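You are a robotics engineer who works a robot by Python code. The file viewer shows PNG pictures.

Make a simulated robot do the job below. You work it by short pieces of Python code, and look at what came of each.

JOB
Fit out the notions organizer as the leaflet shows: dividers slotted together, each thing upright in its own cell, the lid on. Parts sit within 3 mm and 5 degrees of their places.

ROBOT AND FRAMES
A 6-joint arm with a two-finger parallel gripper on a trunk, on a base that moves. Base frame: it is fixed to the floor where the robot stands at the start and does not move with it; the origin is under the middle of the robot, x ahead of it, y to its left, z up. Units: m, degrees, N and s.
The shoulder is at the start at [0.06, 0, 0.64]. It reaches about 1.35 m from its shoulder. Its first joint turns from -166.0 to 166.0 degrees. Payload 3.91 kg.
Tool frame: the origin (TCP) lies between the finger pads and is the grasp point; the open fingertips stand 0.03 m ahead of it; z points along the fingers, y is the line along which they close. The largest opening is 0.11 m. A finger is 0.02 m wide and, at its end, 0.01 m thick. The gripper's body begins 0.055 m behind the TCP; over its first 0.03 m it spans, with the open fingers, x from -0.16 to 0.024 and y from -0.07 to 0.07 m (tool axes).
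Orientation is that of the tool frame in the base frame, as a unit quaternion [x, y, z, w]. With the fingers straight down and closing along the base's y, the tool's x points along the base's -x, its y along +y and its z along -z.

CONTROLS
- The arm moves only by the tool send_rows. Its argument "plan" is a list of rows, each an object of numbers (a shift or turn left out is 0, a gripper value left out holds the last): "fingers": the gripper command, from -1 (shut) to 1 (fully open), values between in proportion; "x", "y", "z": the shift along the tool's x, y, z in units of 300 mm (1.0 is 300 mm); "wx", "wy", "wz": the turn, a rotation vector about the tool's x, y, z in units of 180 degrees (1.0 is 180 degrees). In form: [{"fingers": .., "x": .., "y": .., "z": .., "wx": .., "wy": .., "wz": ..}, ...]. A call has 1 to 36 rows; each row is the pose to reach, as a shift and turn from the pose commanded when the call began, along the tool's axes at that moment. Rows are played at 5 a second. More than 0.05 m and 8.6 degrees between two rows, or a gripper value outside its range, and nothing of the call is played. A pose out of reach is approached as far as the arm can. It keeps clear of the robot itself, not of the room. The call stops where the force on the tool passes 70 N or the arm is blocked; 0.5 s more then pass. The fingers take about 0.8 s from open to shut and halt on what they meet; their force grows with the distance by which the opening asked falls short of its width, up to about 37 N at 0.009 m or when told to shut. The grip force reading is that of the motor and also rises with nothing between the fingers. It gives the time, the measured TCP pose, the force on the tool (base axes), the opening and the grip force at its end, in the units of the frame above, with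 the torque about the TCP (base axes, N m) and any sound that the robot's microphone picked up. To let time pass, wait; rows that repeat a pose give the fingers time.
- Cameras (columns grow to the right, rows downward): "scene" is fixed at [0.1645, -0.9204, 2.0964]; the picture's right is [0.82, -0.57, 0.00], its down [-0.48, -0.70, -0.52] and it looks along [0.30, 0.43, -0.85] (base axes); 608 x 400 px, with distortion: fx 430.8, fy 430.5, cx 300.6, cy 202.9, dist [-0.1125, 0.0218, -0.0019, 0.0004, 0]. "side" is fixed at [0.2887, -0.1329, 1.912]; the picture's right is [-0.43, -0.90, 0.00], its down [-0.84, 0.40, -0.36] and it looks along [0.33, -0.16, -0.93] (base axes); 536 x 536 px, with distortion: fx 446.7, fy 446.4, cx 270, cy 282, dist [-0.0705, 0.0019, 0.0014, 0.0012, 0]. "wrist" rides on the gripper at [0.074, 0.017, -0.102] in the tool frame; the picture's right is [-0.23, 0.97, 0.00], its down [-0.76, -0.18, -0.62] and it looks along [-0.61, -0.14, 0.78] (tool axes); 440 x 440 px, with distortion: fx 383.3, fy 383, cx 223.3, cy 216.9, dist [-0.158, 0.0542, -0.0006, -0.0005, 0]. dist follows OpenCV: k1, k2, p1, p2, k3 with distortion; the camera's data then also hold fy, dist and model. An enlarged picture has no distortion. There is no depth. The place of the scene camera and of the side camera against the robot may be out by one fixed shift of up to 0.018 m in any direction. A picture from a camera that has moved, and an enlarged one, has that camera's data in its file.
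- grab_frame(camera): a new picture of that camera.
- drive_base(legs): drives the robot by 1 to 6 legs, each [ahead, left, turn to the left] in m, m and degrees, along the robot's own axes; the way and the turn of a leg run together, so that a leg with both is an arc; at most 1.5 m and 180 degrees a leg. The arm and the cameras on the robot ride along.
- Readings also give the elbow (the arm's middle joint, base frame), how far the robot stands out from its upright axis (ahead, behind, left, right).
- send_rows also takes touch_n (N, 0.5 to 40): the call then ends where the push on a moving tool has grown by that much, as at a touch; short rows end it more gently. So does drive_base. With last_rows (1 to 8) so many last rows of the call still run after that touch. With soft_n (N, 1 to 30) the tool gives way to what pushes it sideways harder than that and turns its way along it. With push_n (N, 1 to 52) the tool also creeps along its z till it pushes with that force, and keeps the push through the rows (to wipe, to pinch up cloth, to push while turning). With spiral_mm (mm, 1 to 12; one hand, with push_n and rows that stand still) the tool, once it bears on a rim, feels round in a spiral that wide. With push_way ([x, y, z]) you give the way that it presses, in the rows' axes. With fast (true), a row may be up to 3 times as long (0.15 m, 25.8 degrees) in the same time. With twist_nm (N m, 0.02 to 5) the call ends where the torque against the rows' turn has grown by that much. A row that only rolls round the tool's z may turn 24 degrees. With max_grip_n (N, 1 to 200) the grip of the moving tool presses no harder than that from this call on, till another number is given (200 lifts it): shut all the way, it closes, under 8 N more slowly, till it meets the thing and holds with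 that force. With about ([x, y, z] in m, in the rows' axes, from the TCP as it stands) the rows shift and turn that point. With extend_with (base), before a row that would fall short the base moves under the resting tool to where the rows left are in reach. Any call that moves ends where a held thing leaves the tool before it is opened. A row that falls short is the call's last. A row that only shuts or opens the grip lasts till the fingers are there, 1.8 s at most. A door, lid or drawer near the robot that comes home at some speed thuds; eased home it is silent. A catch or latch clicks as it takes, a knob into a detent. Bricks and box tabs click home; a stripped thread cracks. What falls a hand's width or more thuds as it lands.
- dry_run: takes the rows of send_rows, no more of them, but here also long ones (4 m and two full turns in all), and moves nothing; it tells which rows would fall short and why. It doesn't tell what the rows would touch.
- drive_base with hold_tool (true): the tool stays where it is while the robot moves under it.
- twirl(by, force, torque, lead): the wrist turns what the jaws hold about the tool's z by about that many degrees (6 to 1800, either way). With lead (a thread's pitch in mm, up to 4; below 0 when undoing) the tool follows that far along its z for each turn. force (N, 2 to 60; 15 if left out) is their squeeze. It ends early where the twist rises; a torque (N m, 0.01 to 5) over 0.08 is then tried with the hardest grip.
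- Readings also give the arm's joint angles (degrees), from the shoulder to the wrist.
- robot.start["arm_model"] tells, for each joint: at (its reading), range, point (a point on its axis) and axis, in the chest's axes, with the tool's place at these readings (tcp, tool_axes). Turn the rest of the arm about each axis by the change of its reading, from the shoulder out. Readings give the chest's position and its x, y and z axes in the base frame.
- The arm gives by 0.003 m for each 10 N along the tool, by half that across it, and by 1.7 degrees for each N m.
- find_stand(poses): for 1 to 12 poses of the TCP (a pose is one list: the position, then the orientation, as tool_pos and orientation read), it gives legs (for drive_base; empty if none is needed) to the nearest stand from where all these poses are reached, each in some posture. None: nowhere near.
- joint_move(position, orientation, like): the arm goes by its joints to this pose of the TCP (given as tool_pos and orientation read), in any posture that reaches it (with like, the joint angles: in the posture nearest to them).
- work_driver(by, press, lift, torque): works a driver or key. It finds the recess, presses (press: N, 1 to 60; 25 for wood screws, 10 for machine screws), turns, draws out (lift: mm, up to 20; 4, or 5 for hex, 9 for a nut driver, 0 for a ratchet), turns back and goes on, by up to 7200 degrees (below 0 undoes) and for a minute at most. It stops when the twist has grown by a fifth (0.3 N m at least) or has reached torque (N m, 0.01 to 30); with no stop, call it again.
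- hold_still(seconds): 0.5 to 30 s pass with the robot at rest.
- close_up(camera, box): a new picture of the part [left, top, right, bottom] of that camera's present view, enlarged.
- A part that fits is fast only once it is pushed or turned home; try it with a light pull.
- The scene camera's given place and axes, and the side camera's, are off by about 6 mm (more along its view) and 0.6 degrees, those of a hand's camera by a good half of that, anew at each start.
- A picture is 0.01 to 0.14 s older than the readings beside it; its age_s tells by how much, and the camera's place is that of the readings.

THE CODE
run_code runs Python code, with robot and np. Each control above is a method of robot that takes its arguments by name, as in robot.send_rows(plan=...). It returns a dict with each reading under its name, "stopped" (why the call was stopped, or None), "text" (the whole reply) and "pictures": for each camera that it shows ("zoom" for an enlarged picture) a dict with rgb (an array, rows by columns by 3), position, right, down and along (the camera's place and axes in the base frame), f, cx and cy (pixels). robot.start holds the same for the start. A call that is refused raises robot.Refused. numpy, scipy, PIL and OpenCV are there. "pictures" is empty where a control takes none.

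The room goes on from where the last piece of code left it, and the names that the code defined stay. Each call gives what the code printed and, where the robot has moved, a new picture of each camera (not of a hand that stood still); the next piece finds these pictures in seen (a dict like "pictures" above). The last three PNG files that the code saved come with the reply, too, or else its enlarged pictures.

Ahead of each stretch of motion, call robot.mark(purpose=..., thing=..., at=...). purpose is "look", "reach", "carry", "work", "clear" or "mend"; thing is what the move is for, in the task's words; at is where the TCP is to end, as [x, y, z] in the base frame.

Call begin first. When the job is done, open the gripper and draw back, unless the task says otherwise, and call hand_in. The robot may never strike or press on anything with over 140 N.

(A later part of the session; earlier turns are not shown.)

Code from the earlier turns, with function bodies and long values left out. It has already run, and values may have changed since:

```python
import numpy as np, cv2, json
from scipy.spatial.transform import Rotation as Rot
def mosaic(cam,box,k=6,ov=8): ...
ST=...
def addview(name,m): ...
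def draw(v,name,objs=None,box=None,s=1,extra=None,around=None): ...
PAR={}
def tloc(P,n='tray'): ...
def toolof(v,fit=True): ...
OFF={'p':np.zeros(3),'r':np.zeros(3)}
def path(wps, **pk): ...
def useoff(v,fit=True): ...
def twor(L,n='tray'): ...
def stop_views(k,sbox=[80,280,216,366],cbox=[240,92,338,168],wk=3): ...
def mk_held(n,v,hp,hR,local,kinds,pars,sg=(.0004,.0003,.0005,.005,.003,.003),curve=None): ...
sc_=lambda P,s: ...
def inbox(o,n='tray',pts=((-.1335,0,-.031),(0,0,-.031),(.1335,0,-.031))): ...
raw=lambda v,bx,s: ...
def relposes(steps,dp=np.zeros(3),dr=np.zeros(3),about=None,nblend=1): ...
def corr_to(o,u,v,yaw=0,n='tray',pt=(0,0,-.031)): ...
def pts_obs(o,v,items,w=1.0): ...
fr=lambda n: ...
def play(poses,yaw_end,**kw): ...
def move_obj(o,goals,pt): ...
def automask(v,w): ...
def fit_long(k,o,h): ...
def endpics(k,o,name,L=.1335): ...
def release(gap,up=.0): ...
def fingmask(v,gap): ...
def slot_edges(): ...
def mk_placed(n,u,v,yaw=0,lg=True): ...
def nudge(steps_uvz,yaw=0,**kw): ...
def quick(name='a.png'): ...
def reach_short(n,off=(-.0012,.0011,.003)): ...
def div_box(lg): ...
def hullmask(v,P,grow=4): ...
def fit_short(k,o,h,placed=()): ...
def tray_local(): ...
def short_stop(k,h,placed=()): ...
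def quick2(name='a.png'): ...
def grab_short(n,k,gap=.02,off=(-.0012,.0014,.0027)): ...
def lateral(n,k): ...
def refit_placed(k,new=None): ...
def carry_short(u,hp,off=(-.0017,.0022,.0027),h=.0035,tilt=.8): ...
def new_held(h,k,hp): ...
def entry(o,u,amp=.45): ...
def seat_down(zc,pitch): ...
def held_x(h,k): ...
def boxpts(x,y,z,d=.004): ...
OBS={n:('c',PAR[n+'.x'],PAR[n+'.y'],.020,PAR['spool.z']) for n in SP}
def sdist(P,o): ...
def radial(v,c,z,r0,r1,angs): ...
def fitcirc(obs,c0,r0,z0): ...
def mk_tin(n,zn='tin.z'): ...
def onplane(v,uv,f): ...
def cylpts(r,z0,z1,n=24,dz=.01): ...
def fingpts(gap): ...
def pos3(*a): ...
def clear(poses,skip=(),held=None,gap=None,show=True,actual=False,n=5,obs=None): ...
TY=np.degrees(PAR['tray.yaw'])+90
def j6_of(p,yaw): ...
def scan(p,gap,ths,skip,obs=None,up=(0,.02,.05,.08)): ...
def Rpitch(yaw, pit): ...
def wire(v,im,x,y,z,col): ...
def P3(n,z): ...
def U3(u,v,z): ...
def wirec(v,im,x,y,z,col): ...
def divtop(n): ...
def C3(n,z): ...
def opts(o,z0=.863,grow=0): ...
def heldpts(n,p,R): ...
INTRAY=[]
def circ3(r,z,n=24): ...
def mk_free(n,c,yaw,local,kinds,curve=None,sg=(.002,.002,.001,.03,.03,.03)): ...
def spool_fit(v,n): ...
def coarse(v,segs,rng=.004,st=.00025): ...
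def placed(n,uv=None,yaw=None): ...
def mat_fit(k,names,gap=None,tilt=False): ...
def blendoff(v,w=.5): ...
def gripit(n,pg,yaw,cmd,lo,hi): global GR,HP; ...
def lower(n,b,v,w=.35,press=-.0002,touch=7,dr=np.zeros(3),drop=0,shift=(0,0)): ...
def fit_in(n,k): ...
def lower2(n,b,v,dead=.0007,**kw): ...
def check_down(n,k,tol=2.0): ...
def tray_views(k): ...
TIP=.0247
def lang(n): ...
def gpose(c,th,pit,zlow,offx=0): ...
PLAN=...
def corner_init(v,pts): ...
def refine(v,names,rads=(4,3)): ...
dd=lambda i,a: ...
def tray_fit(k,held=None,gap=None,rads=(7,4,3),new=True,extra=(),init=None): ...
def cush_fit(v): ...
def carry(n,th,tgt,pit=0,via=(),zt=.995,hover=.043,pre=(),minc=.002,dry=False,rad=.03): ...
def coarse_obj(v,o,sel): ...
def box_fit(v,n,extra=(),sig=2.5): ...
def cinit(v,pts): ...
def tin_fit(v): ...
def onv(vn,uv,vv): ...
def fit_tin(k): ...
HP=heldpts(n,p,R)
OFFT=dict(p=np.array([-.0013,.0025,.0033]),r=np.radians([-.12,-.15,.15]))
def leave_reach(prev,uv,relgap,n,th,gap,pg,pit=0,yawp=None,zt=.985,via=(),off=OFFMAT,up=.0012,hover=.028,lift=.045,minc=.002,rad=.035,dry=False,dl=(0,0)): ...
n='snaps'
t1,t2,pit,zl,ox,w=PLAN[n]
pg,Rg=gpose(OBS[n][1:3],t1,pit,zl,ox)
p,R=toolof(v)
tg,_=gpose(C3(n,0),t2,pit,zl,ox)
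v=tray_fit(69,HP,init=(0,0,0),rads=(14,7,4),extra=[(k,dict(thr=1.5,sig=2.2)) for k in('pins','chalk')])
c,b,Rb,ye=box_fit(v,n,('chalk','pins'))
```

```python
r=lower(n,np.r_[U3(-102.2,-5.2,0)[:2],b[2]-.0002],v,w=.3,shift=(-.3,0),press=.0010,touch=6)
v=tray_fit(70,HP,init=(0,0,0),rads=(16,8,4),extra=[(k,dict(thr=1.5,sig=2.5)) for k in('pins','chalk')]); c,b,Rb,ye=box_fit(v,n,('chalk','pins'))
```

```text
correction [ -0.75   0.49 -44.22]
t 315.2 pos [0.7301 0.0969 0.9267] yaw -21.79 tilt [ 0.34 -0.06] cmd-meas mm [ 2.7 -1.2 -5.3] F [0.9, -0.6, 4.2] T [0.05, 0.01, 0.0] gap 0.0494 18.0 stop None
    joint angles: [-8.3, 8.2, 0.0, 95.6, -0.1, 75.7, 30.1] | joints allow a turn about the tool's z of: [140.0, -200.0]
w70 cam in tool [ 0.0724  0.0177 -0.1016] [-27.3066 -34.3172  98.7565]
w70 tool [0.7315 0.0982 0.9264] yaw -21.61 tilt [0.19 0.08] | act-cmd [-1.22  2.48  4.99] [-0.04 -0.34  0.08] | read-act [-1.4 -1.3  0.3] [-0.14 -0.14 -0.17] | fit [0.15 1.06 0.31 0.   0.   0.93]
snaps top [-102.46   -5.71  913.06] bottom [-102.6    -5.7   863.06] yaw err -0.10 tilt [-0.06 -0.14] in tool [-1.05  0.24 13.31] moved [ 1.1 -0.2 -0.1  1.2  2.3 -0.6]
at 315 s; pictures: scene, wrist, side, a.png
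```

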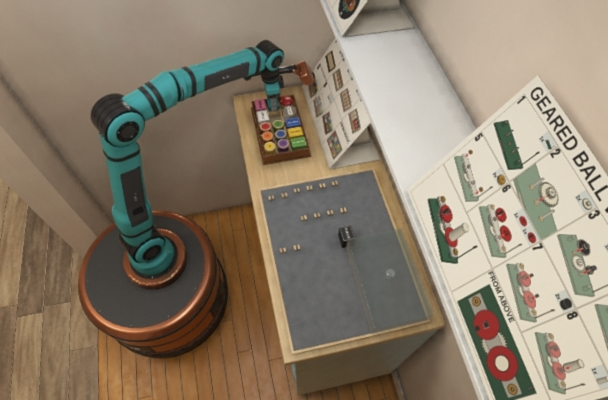

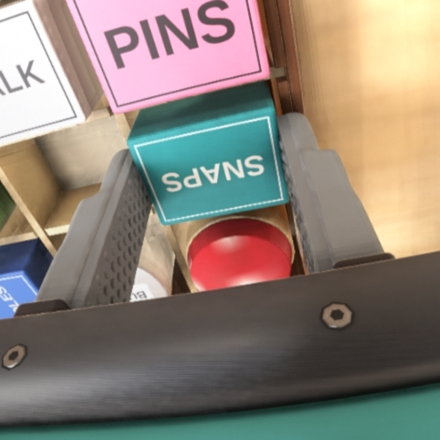

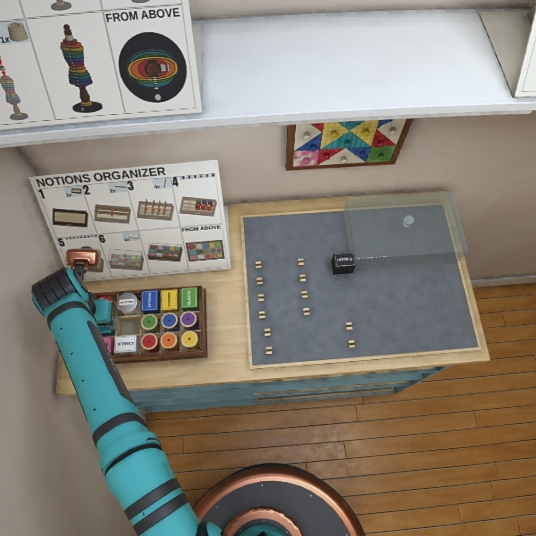

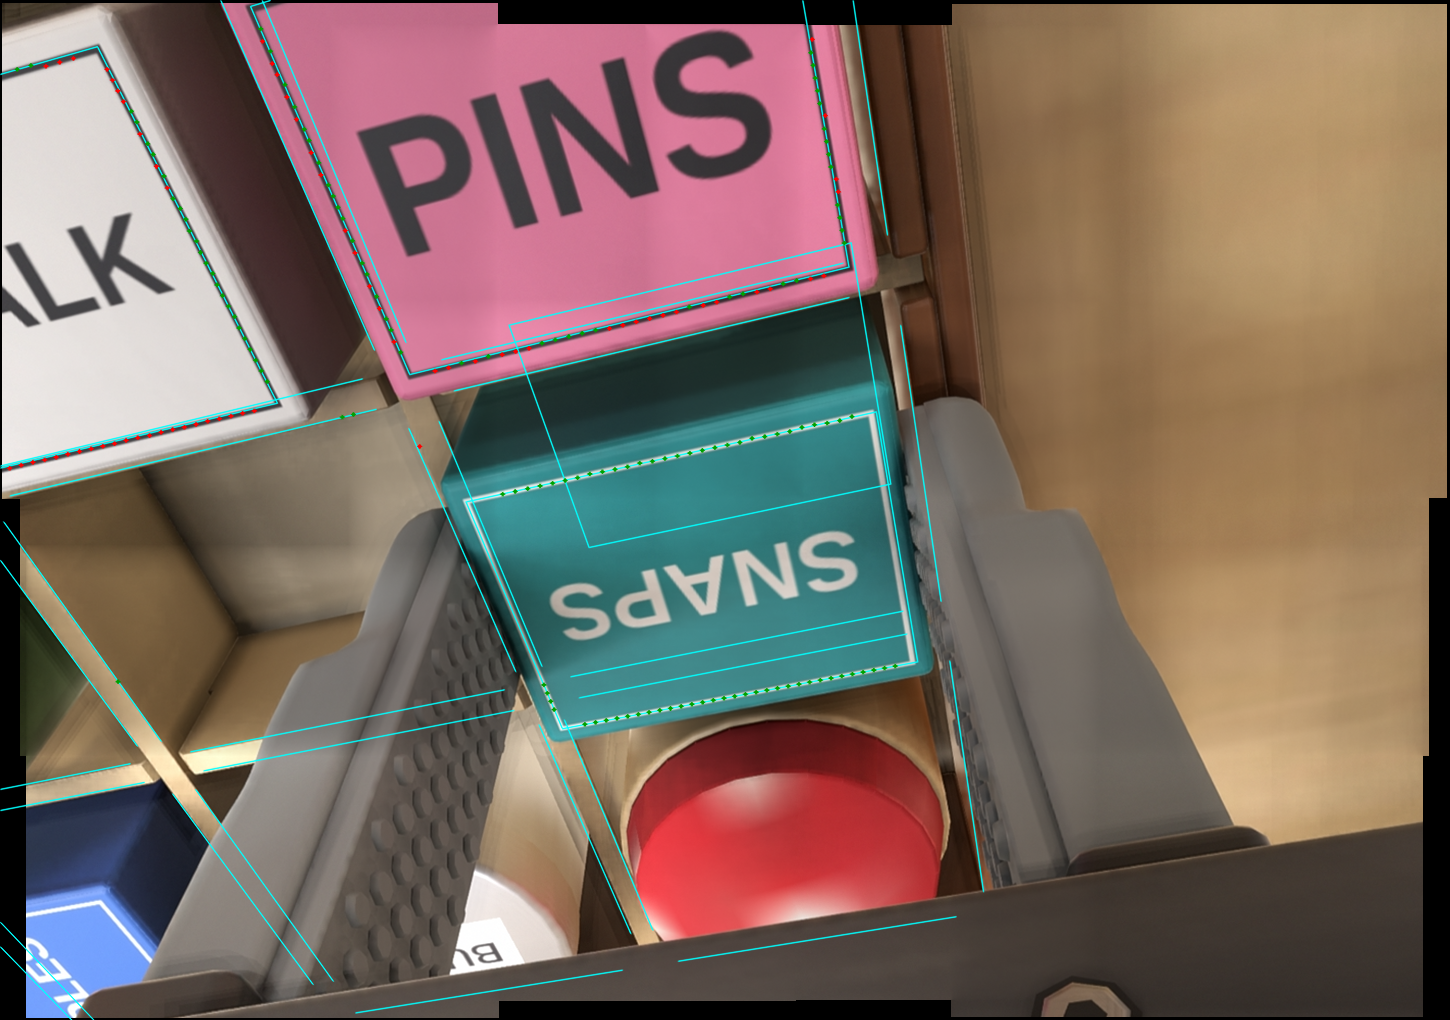

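```python
n='hooks'; PLAN[n]=(PLAN[n][0],-90,0,.9072,0,.038); t1,t2,pit,zl,ox,w=PLAN[n]; pg,Rg=gpose(OBS[n][1:3],t1,pit,zl,ox)
r=leave_reach('snaps',(-102.4,-5.7),.060,n,t1,.052,pg,pit,yawp=0,up=.0012,minc=.005,off=(np.array([-.0004,.0018,.0040]),np.radians([-.1,-.15,.2])),lift=.05,hover=.024,via=[(U3(200,30,.985),TY-50,.052)])
v=mat_fit(71,['hooks'])
p,R=toolof(v); print('err',(p-pg)*1e3,np.degrees(Rot.from_matrix(R@Rg.T).as_rotvec()))
tray_views(71)
for k in('snaps','pins'): fit_in(k,71)
draw('s71','b.png',objs=['snaps','pins'])
```

```text
19
clearance mm: [('lid', 18.8, 18), ('chalk', 18.8, 0), ('pins', 19.2, 0), ('hooks', 19.3, 18), ('tin', 22.5, 0)]
t 316.1 pos [0.7315 0.0969 0.9246] yaw -21.79 tilt [ 0.34 -0.06] cmd-meas mm [ 1.3 -1.2 -2. ] F [-0.4, -0.2, -0.4] T [0.02, -0.01, 0.03] gap 0.0602 0.0 stop None
    joint angles: [-8.3, 8.2, 0.0, 95.7, -0.1, 75.7, 30.1] | joints allow a turn about the tool's z of: [140.0, -200.0]
t 321.2 pos [ 0.6294 -0.5057  0.9556] yaw -111.19 tilt [0.41 0.01] cmd-meas mm [ 1.7 -1.2 -3.7] F [0.1, -0.3, 0.7] T [-0.01, -0.03, -0.07] gap 0.0523 0.1 stop None
    joint angles: [41.6, 16.0, 0.0, 82.2, 0.2, 81.4, 69.6] | joints allow a turn about the tool's z of: [100.0, -240.0]
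w71 cam in tool [ 0.0757  0.0195 -0.1018] [-27.4609 -34.6998  98.8181]
coarse [10.      0.001  -0.0005] 40
w71 tool [ 0.6303 -0.5045  0.9561] yaw -111.19 tilt [ 0.32 -0.1 ] | act-cmd [-0.76  2.4   4.23] [-0.2  -0.47  0.34] | read-act [-0.9 -1.2 -0.5] [ 0.1  -0.09  0.01] | fit [-1.64  0.43  0.56  0.    0.    0.64]
err [-0.3603  0.5975 24.2263] [-0.0981 -0.3241  0.1394]
snaps at [-102.     -5.65] off [0.   0.35] z 912.78 yaw -0.30
pins at [-102.16  -53.93] off [-0.16  0.07] z 912.77 yaw 0.21
at 321 s; pictures: scene, wrist, side, a.png, b.png
```

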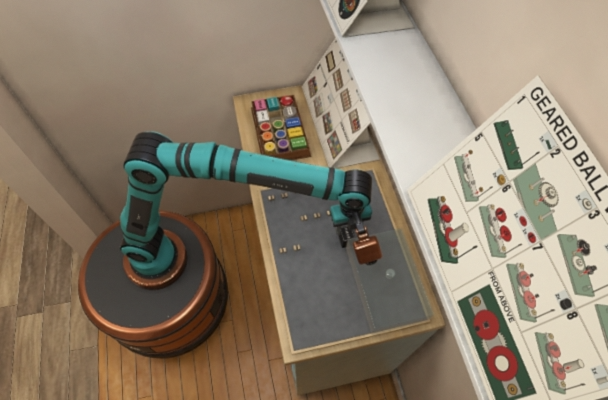

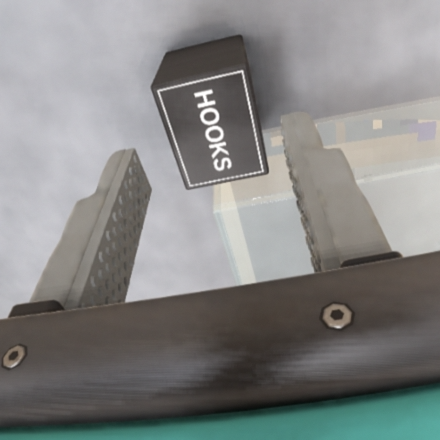

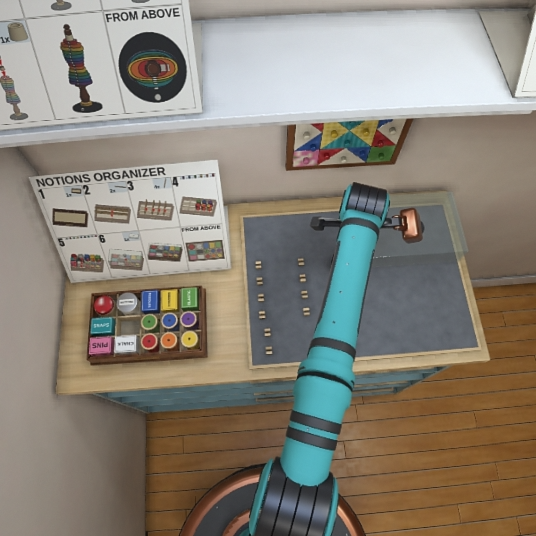

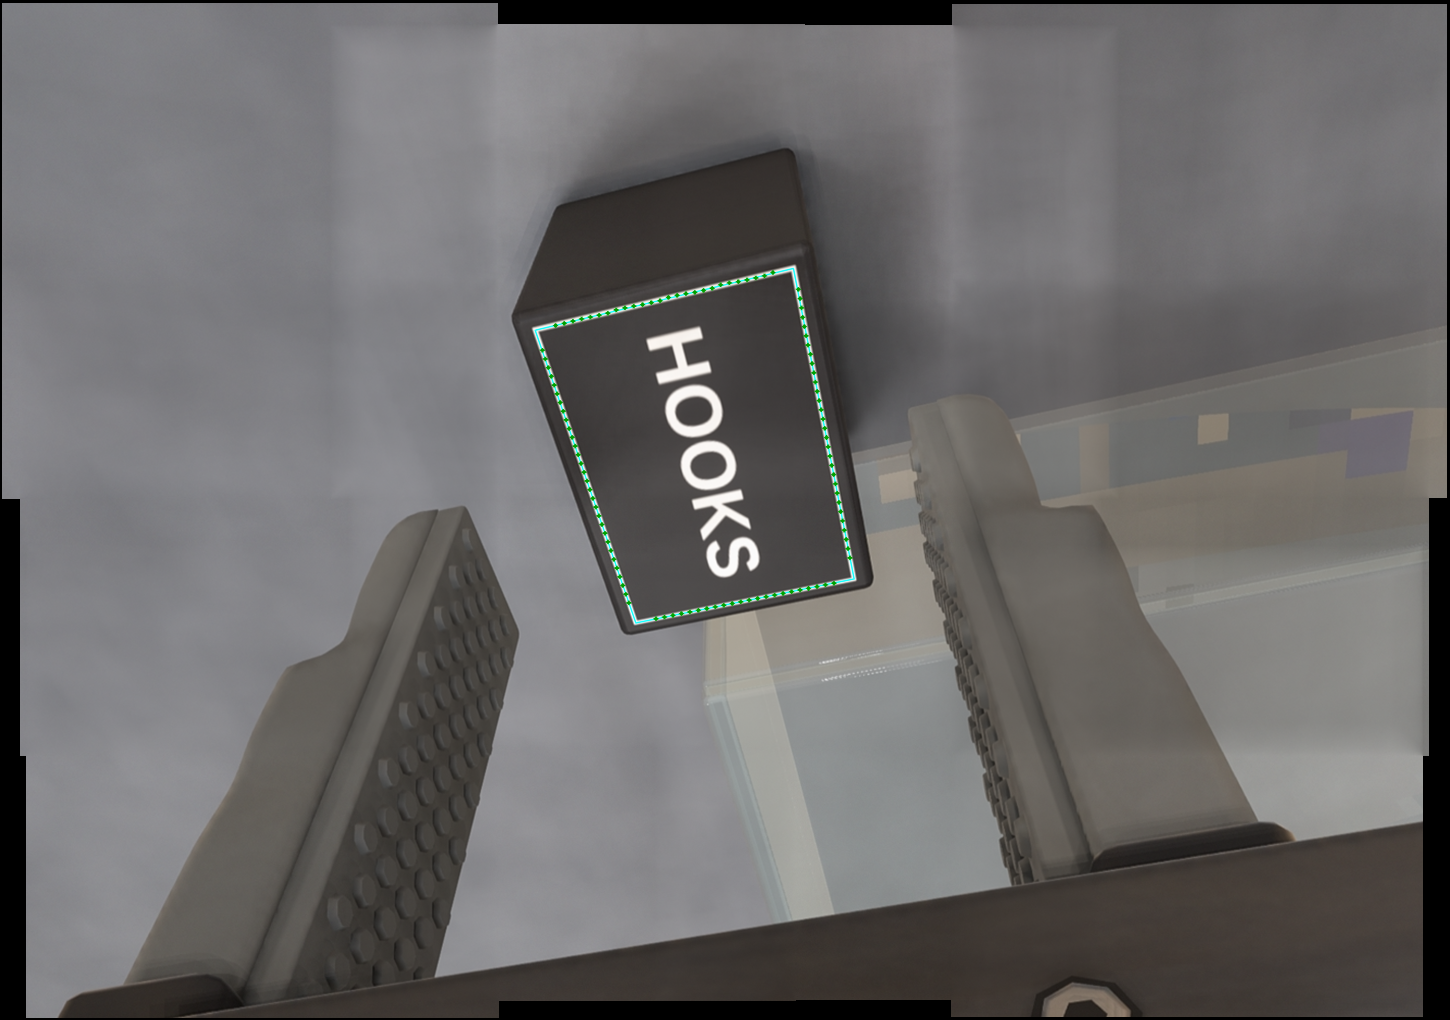

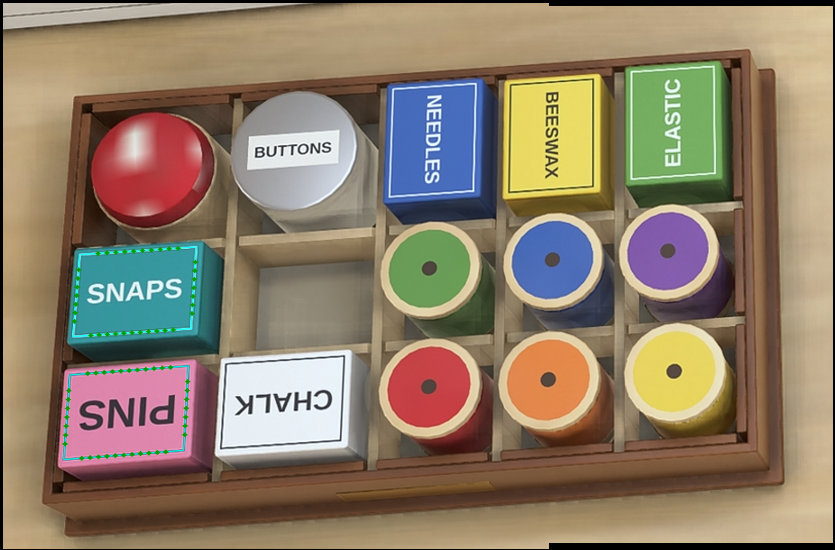

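```python
blendoff(v,.5); OFF['p'][2]=.0044
gripit(n,pg,TY+t1,.033,.0355,.040)
tg,_=gpose(C3(n,0),t2,pit,zl,ox)
p0=ST['p']+OFFT['p']; y0=ST['yaw']+np.degrees(OFFT['r'][2])
r=carry(n,t2,tg,pit,zt=1.0,pre=[(p0+U3(-3,0,.03)-U3(0,0,0),y0,None),(U3(450,108,1.0),y0,None)],minc=.002)
v=tray_fit(72,HP,init=(0,0,0),rads=(14,7,4),extra=[(k,dict(thr=1.5,sig=2.2)) for k in('snaps','pins','chalk')]); c,b,Rb,ye=box_fit(v,n,('chalk','pins','snaps'))
p,R=toolof(v); F=p+fingpts(.038)@R.T; print('lowest finger',F[:,2].min(), tloc(p[None])*1e3)
```

```text
clearance mm: [('lid', 18.3, 2), ('knob', 42.9, 2), ('board', 118.6, 2)]
t 322.4 pos [ 0.6304 -0.5058  0.9306] yaw -111.19 tilt [0.41 0.01] cmd-meas mm [ 0.9 -1.4 -3.1] F [0.1, 0.6, -1.1] T [0.01, 0.01, -0.01] gap 0.0523 0.1 stop None
    joint angles: [41.7, 16.2, 0.0, 84.4, 0.2, 78.9, 69.5] | joints allow a turn about the tool's z of: [100.0, -240.0]
t 323.4 pos [ 0.6313 -0.5061  0.9323] yaw -111.70 tilt [0.19 0.13] cmd-meas mm [-0.  -1.1 -4.8] F [1.1, 1.0, 0.8] T [0.02, -0.02, 0.0] gap 0.0377 18.1 stop None
    mean force: [-0.22, 0.22, 0.17] | joint angles: [41.7, 16.4, 0.0, 84.2, 0.2, 79.2, 70.0] | joints allow a turn about the tool's z of: [100.0, -240.0]
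17
clearance mm: [('lid', 4.8, 0), ('tray', 7.4, 16), ('snaps', 9.5, 16), ('chalk', 9.6, 16), ('tin', 9.7, 16)]
t 328.0 pos [0.7091 0.0417 0.973 ] yaw -111.70 tilt [0.09 0.06] cmd-meas mm [ 2.4 -2.3 -1.4] F [-1.4, -0.5, -0.5] T [0.0, 0.0, -0.01] gap 0.0377 17.6 stop None
    joint angles: [-3.6, 5.0, 0.0, 94.4, 0.0, 80.2, 115.4] | joints allow a turn about the tool's z of: [50.0, -280.0]
w72 cam in tool [ 0.0741  0.0179 -0.1025] [-27.3824 -34.5167  98.8561]
w72 tool [0.7095 0.0417 0.9743] yaw -111.60 tilt [0.14 0.08] | act-cmd [-1.97  2.21  2.71] [-0.04 -0.29  0.09] | read-act [-0.4  0.  -1.3] [-0.01  0.04 -0.1 ] | fit [-0.4  -0.03  0.9   0.    0.    2.14]
hooks top [-41.02  -6.75 955.57] bottom [-41.55  -6.5  905.57] yaw err 0.05 tilt [-0.49 -0.47] in tool [-0.51 -0.26 18.74] moved [-0.4 -0.4  0.4  6.8 -6.3  1.9]
lowest finger 0.949235753553787 [[-41.4812  -6.5195 974.3092]]
at 328 s; pictures: scene, wrist, side, a.png
```

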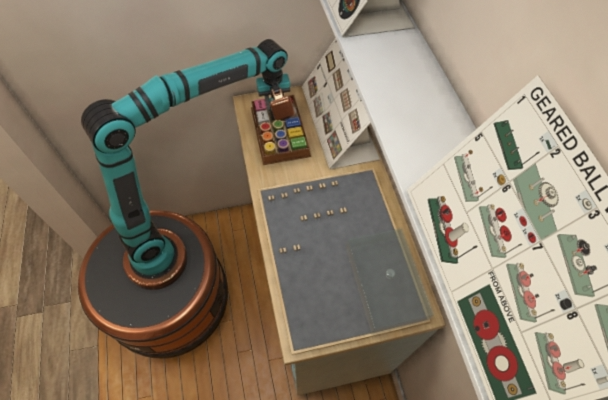

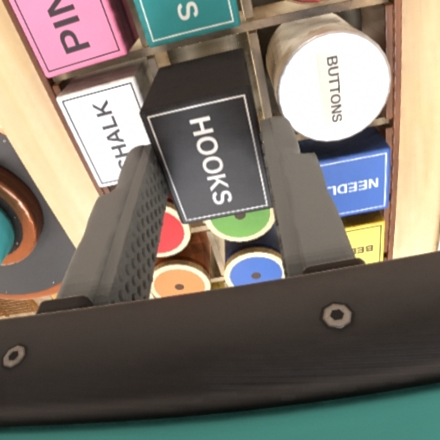

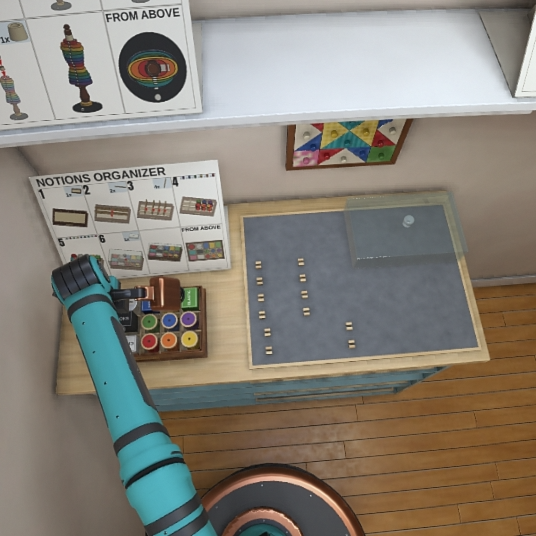

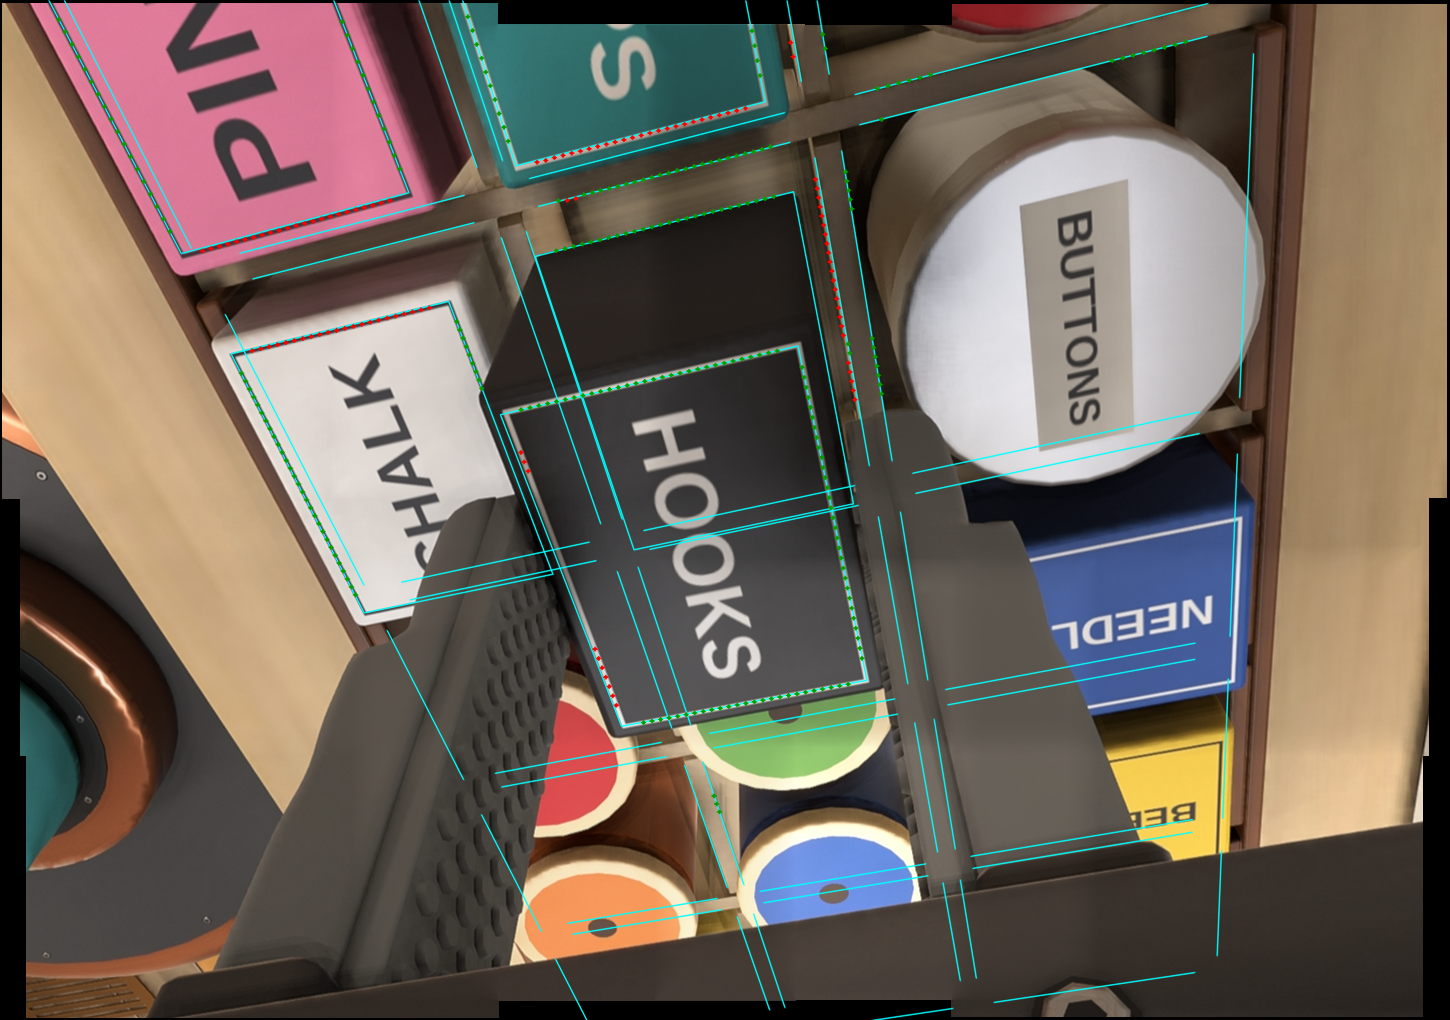

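```python
bb=np.r_[U3(-41.4,-6.6,0)[:2],PAR['T.zf']+.0332]
r=lower(n,bb,v,w=.5,shift=(-.3,0),press=0,touch=5)
v=tray_fit(73,HP,init=(0,0,0),rads=(16,8,4),extra=[(k,dict(thr=1.5,sig=2.5)) for k in('snaps','chalk','needles')]+[('tin',dict(thr=2))]); c,b,Rb,ye=box_fit(v,n,('chalk','tin','snaps','needles'))
p,R=toolof(v); F=p+fingpts(.038)@R.T; print('lowest finger',F[:,2].min(), tloc(p[None])*1e3)
```

```text
correction [  0.55   0.47 -33.2 ]
t 330.4 pos [0.7099 0.042  0.9422] yaw -111.70 tilt [0.09 0.06] cmd-meas mm [ 2.1 -2.1 -3.8] F [0.2, 0.1, -1.3] T [-0.02, 0.02, 0.02] gap 0.0377 17.9 stop None
    joint angles: [-3.7, 5.5, 0.0, 97.3, 0.0, 76.8, 115.4] | joints allow a turn about the tool's z of: [50.0, -280.0]
w73 cam in tool [ 0.074   0.0172 -0.1016] [-27.4835 -34.5404  98.8639]
w73 tool [0.7105 0.0422 0.9415] yaw -111.65 tilt [ 0.15 -0.01] | act-cmd [-1.51  2.25  3.09] [-0.13 -0.3   0.05] | read-act [-0.6 -0.2  0.7] [ 0.08  0.05 -0.05] | fit [ 0.45  0.1  -0.32  0.    0.    1.38]
hooks top [-41.64  -6.   922.39] bottom [-41.8   -5.73 872.39] yaw err -0.06 tilt [-0.36 -0.06] in tool [-0.7  -0.28 19.09] moved [-0.5 -0.5  0.1  1.3 -3.7  0.8]
lowest finger 0.9164058034027499 [[-42.3258  -5.7631 941.4873]]
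at 330 s; pictures: scene, wrist, side, a.png
```

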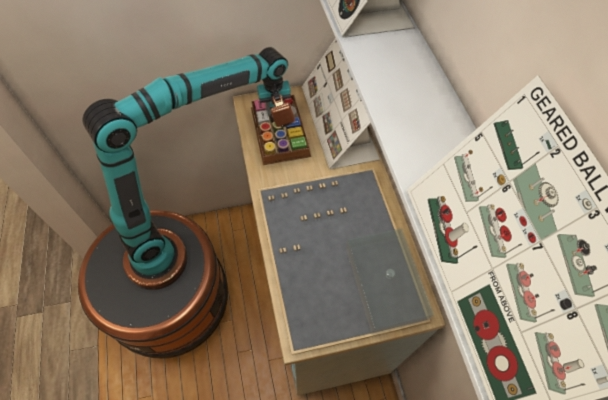

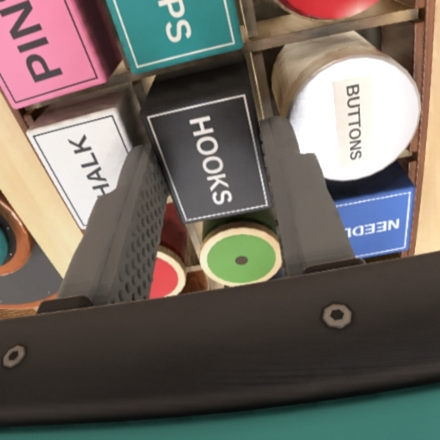

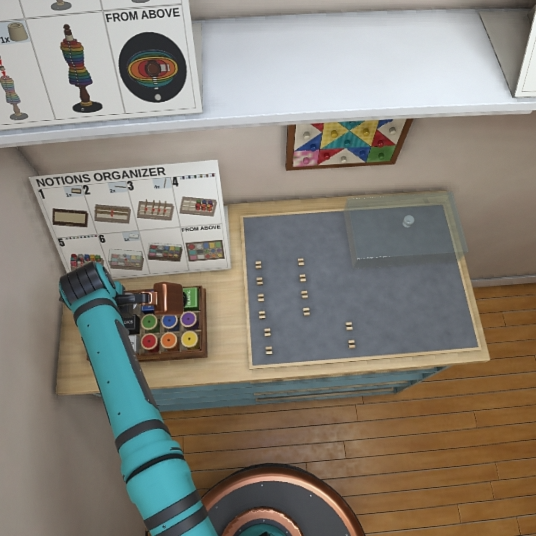

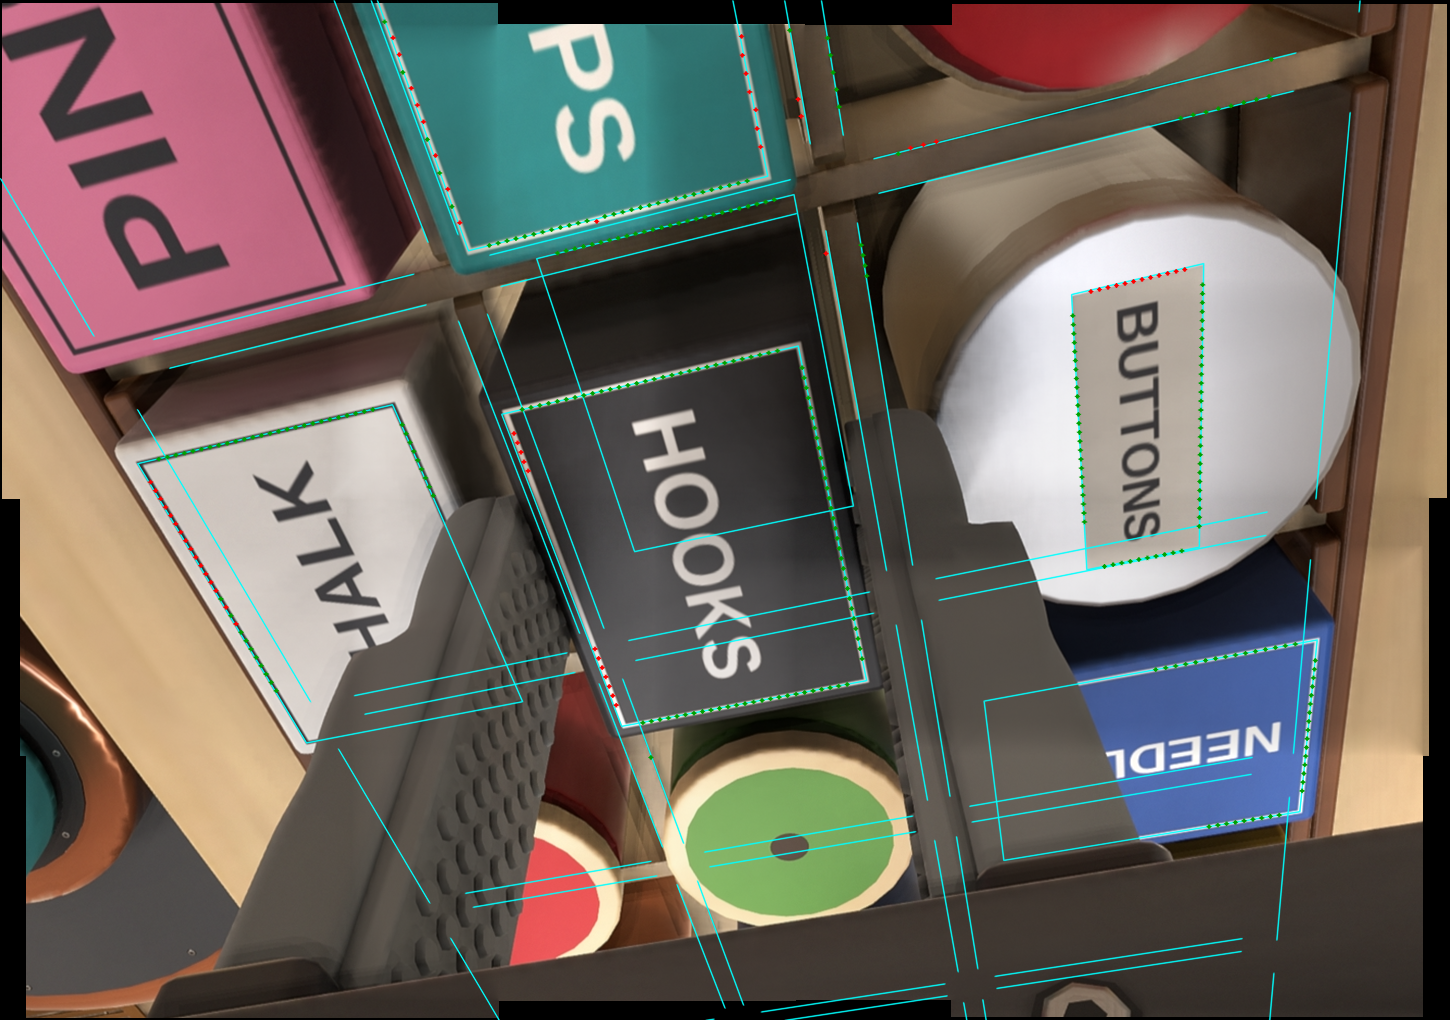

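```python
placed('hooks',(-42,-5.9),0)
n='red'; zr=.9136+TIP
print(scan(P3(n,zr),.043,range(-144,-125,2),(n,),up=(0,.002,.004)))
print(scan(C3(n,zr),.043,range(-144,-125,2),(n,),up=(0,.002,.004)))
thr_=-135; pg=P3(n,zr)
robot.mark(purpose='clear',thing='hooks box',at=[float(x) for x in ST['p']+OFF['p']+[0,0,.015]])
play(release(.0435,-.0005),ST['yaw'])
OFF['p'],OFF['r']=np.array([-.0014,.0021,.0033]),np.radians([-.15,-.25,.15]); OFF['tilt']=np.zeros(3)
wps=[(ST['p']+OFF['p']+[0,0,.016],ST['yaw']+.15,None),(pg+[0,0,.019],TY+thr_,None),(pg+[0,0,.011],TY+thr_,None)]
P=path(wps,rad=.012,acc=.01); print(len(P)); res=clear(P,skip=('hooks',)); assert res[0][1][0]>.004
robot.mark(purpose='mend',thing='red spool',at=[float(x) for x in pg])
r=play(P,TY+thr_)
v=tray_fit(74,None,init=(0,0,0),rads=(16,8,4),extra=[(k,dict(thr=3)) for k in('red','green')]+[('chalk',dict(thr=1.5,sig=2.5))]); draw(v,'a.png',objs=['red','green','chalk','hooks','grid','rim'])
p,R=toolof(v); print('err',(p-pg)*1e3,tloc(p[None])*1e3)
```

```text
[(-142, -0.5, 'orange'), (-140, 0.6, 'orange'), (-138, 1.0, 'chalk'), (-136, 1.5, 'chalk'), (-134, 2.0, 'chalk'), (-132, 2.6, 'chalk'), (-130, 2.1, 'green'), (-128, 1.0, 'green'), (-126, -0.0, 'green')]
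[(-142, 0.6, 'chalk'), (-140, 0.6, 'chalk'), (-138, 0.6, 'chalk'), (-136, 0.6, 'chalk'), (-134, 0.6, 'chalk'), (-132, 0.6, 'chalk'), (-130, 0.6, 'green'), (-128, -0.4, 'green'), (-126, -1.3, 'green')]
t 330.9 pos [0.7095 0.042  0.9402] yaw -111.70 tilt [0.09 0.06] cmd-meas mm [ 2.5 -2.1 -2.3] F [-0.3, 0.5, -0.2] T [-0.02, 0.0, 0.01] gap 0.0435 0.0 stop None
    joint angles: [-3.6, 5.6, 0.0, 97.3, 0.0, 76.9, 115.4] | joints allow a turn about the tool's z of: [50.0, -280.0]
10
clearance mm: [('red', 7.6, 9), ('orange', 7.9, 9), ('green', 8.7, 9), ('tin', 10.1, 0), ('chalk', 11.8, 9)]
t 333.4 pos [0.6456 0.0059 0.9481] yaw -156.35 tilt [-0.25  0.07] cmd-meas mm [ 0.8 -1.5 -2.1] F [-0.3, 0.0, -0.4] T [0.01, 0.02, -0.01] gap 0.0435 0.0 stop None
    joint angles: [-0.5, -0.8, 0.0, 103.7, 0.2, 77.1, 156.8] | joints allow a turn about the tool's z of: [10.0, -330.0]
w74 cam in tool [ 0.074   0.0171 -0.1037] [-27.139  -34.4444  98.8208]
w74 tool [0.645  0.0068 0.9485] yaw -156.28 tilt [-0.06  0.22] | act-cmd [-1.45  2.31  2.52] [ 0.07 -0.19  0.42] | read-act [ 0.6 -0.9 -0.4] [-0.15  0.18 -0.07] | fit [-1.09  0.42 -1.01  0.    0.    1.2 ]
err [-0.0475  0.2114 10.2221] [[ 14.6812 -53.7147 948.5221]]
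at 333 s; pictures: scene, wrist, side, a.png
```

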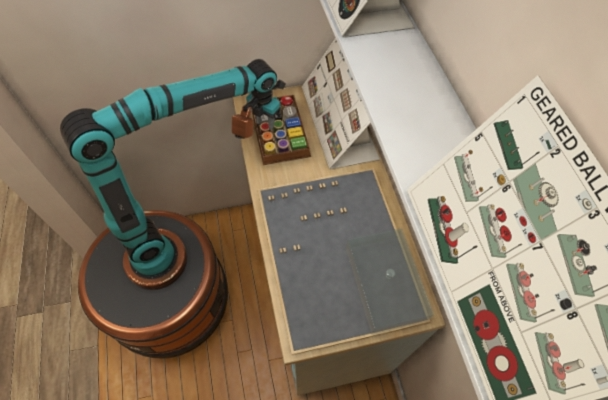

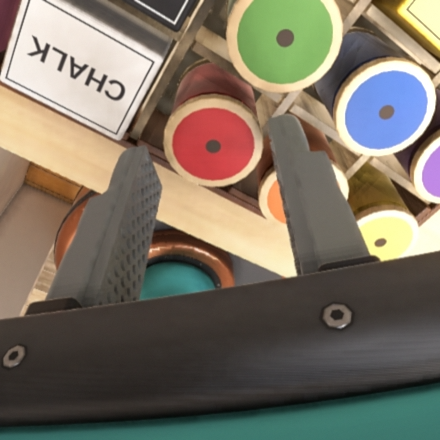

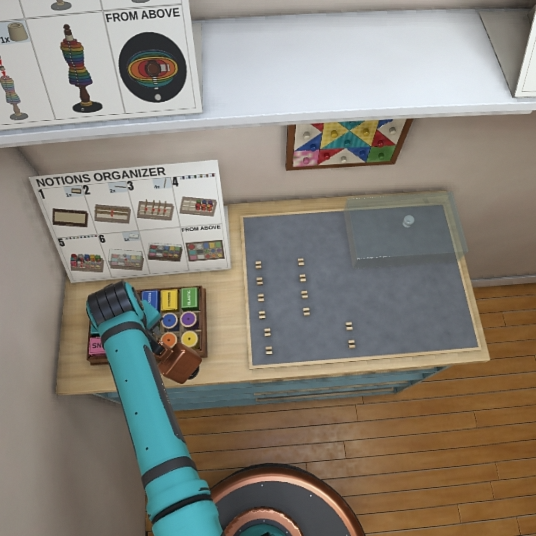

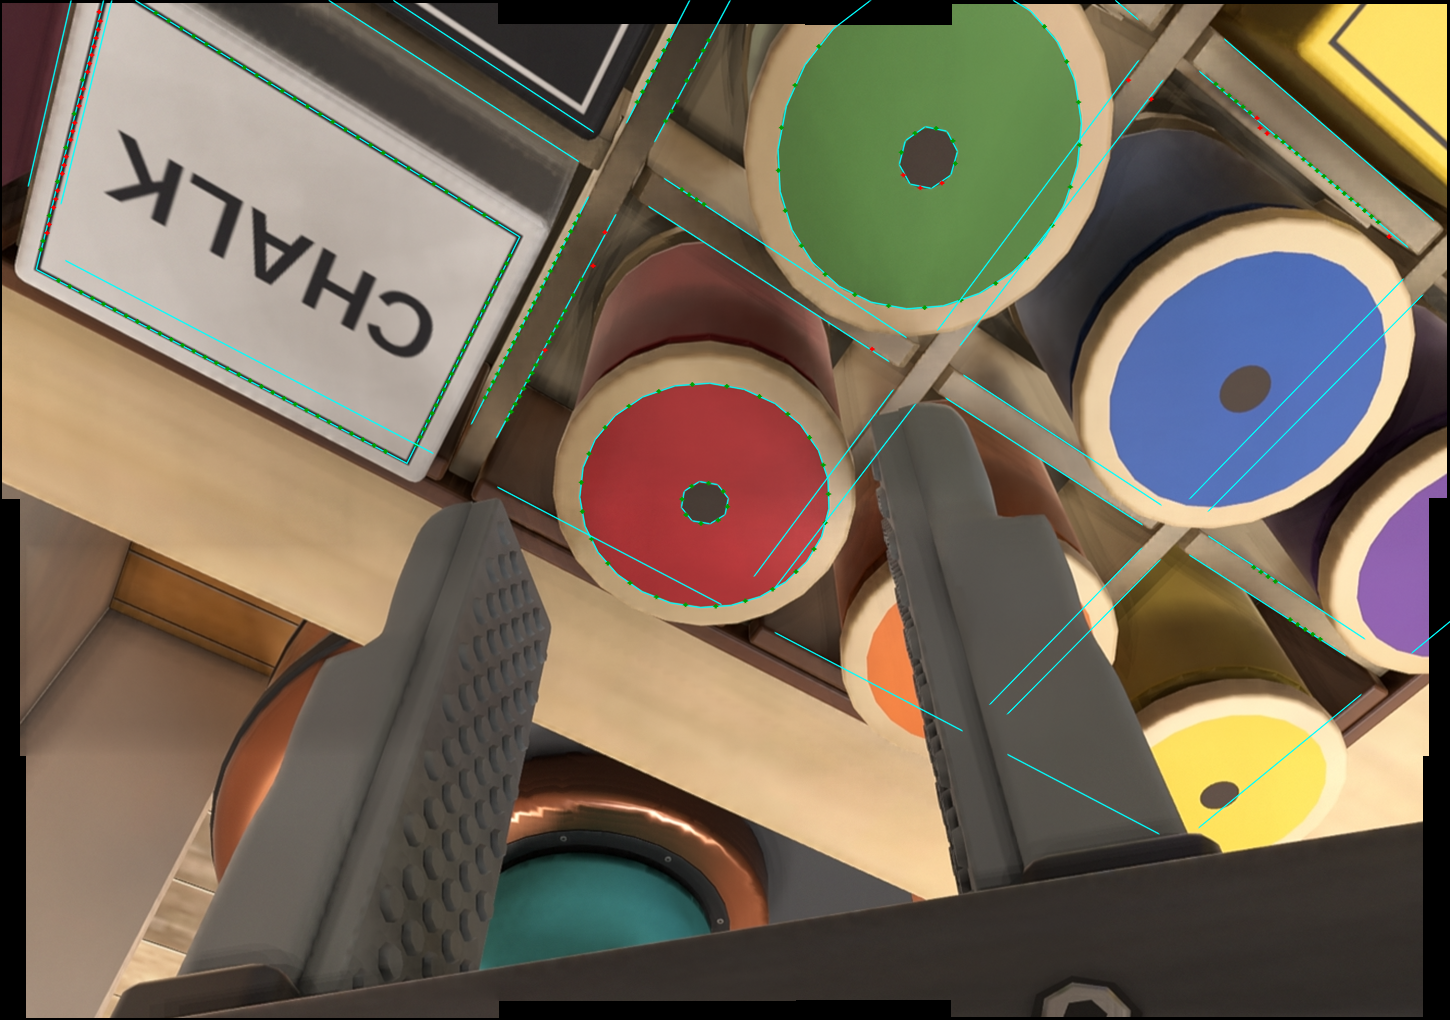

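```python
useoff(v)
r=play(relposes([.004,.003,.002,.001]),ST['yaw'],touch_n=5); assert r['stopped'] is None
v=tray_fit(75,None,init=(0,0,0),rads=(16,8,4),extra=[(k,dict(thr=3)) for k in('red','green')]+[('chalk',dict(thr=1.5,sig=2.5))])
p,R=toolof(v); e=(p-pg)*1e3; print('err',e,tloc(p[None])*1e3)
assert np.linalg.norm(e[:2])<1.6 and -.8<e[2]<1.0
r=play(release(.034),ST['yaw'])
GR=dict(p=p,R=R); HP=heldpts(n,p,R); INTRAY.remove('red')
v=tray_fit(76,HP,init=(0,0,0),rads=(16,8,4),extra=[('green',dict(thr=3)),('chalk',dict(thr=1.5,sig=2.5))]); o,c,Rs=spool_fit(v,n); draw(v,'a.png',objs=[o,'green','chalk','grid'])
```

```text
t 334.6 pos [0.6448 0.0063 0.9395] yaw -156.35 tilt [-0.25  0.07] cmd-meas mm [ 1.6 -1.9 -3.5] F [0.1, -0.6, 0.3] T [0.0, -0.02, -0.01] gap 0.0435 0.1 stop None
    joint angles: [-0.5, -0.6, 0.0, 104.6, 0.2, 76.0, 156.7] | joints allow a turn about the tool's z of: [10.0, -330.0]
w75 cam in tool [ 0.0748  0.0184 -0.1006] [-27.3205 -34.5056  98.6222]
w75 tool [0.6451 0.0063 0.9385] yaw -156.18 tilt [-0.21  0.16] | act-cmd [-1.36  1.86  2.5 ] [ 0.01 -0.04  0.51] | read-act [-0.3 -0.   1. ] [-0.09  0.03 -0.16] | fit [-1.16  0.7   0.45  0.    0.   -0.37]
err [ 0.0431 -0.2369  0.1951] [[ 15.0649 -53.4658 938.4951]]
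t 335.3 pos [0.6444 0.0067 0.9393] yaw -156.68 tilt [0.22 0.05] cmd-meas mm [ 2.  -2.3 -3.3] F [0.2, -0.5, 0.7] T [0.0, -0.06, 0.02] gap 0.0377 14.7 stop None
    mean force: [0.22, 0.12, 0.08] | joint angles: [-0.6, -0.7, 0.0, 104.8, 0.0, 75.7, 157.2] | joints allow a turn about the tool's z of: [10.0, -330.0]
w76 cam in tool [ 0.0751  0.0176 -0.1014] [-27.5303 -34.723   98.6827]
w76 tool [0.6449 0.0067 0.9384] yaw -156.60 tilt [0.02 0.03] | act-cmd [-1.56  2.27  2.35] [-0.12 -0.27  0.1 ] | read-act [-0.5 -0.   0.9] [ 0.01 -0.2  -0.08] | fit [-0.48 -0.12 -0.61  0.    0.    0.02]
red top [ 14.02 -52.72 918.93] bottom [ 14.15 -52.61 864.93] tilt [-0.05  0.17] in tool [ 1.29  0.25 19.42]
at 335 s; pictures: scene, wrist, side, a.png
```

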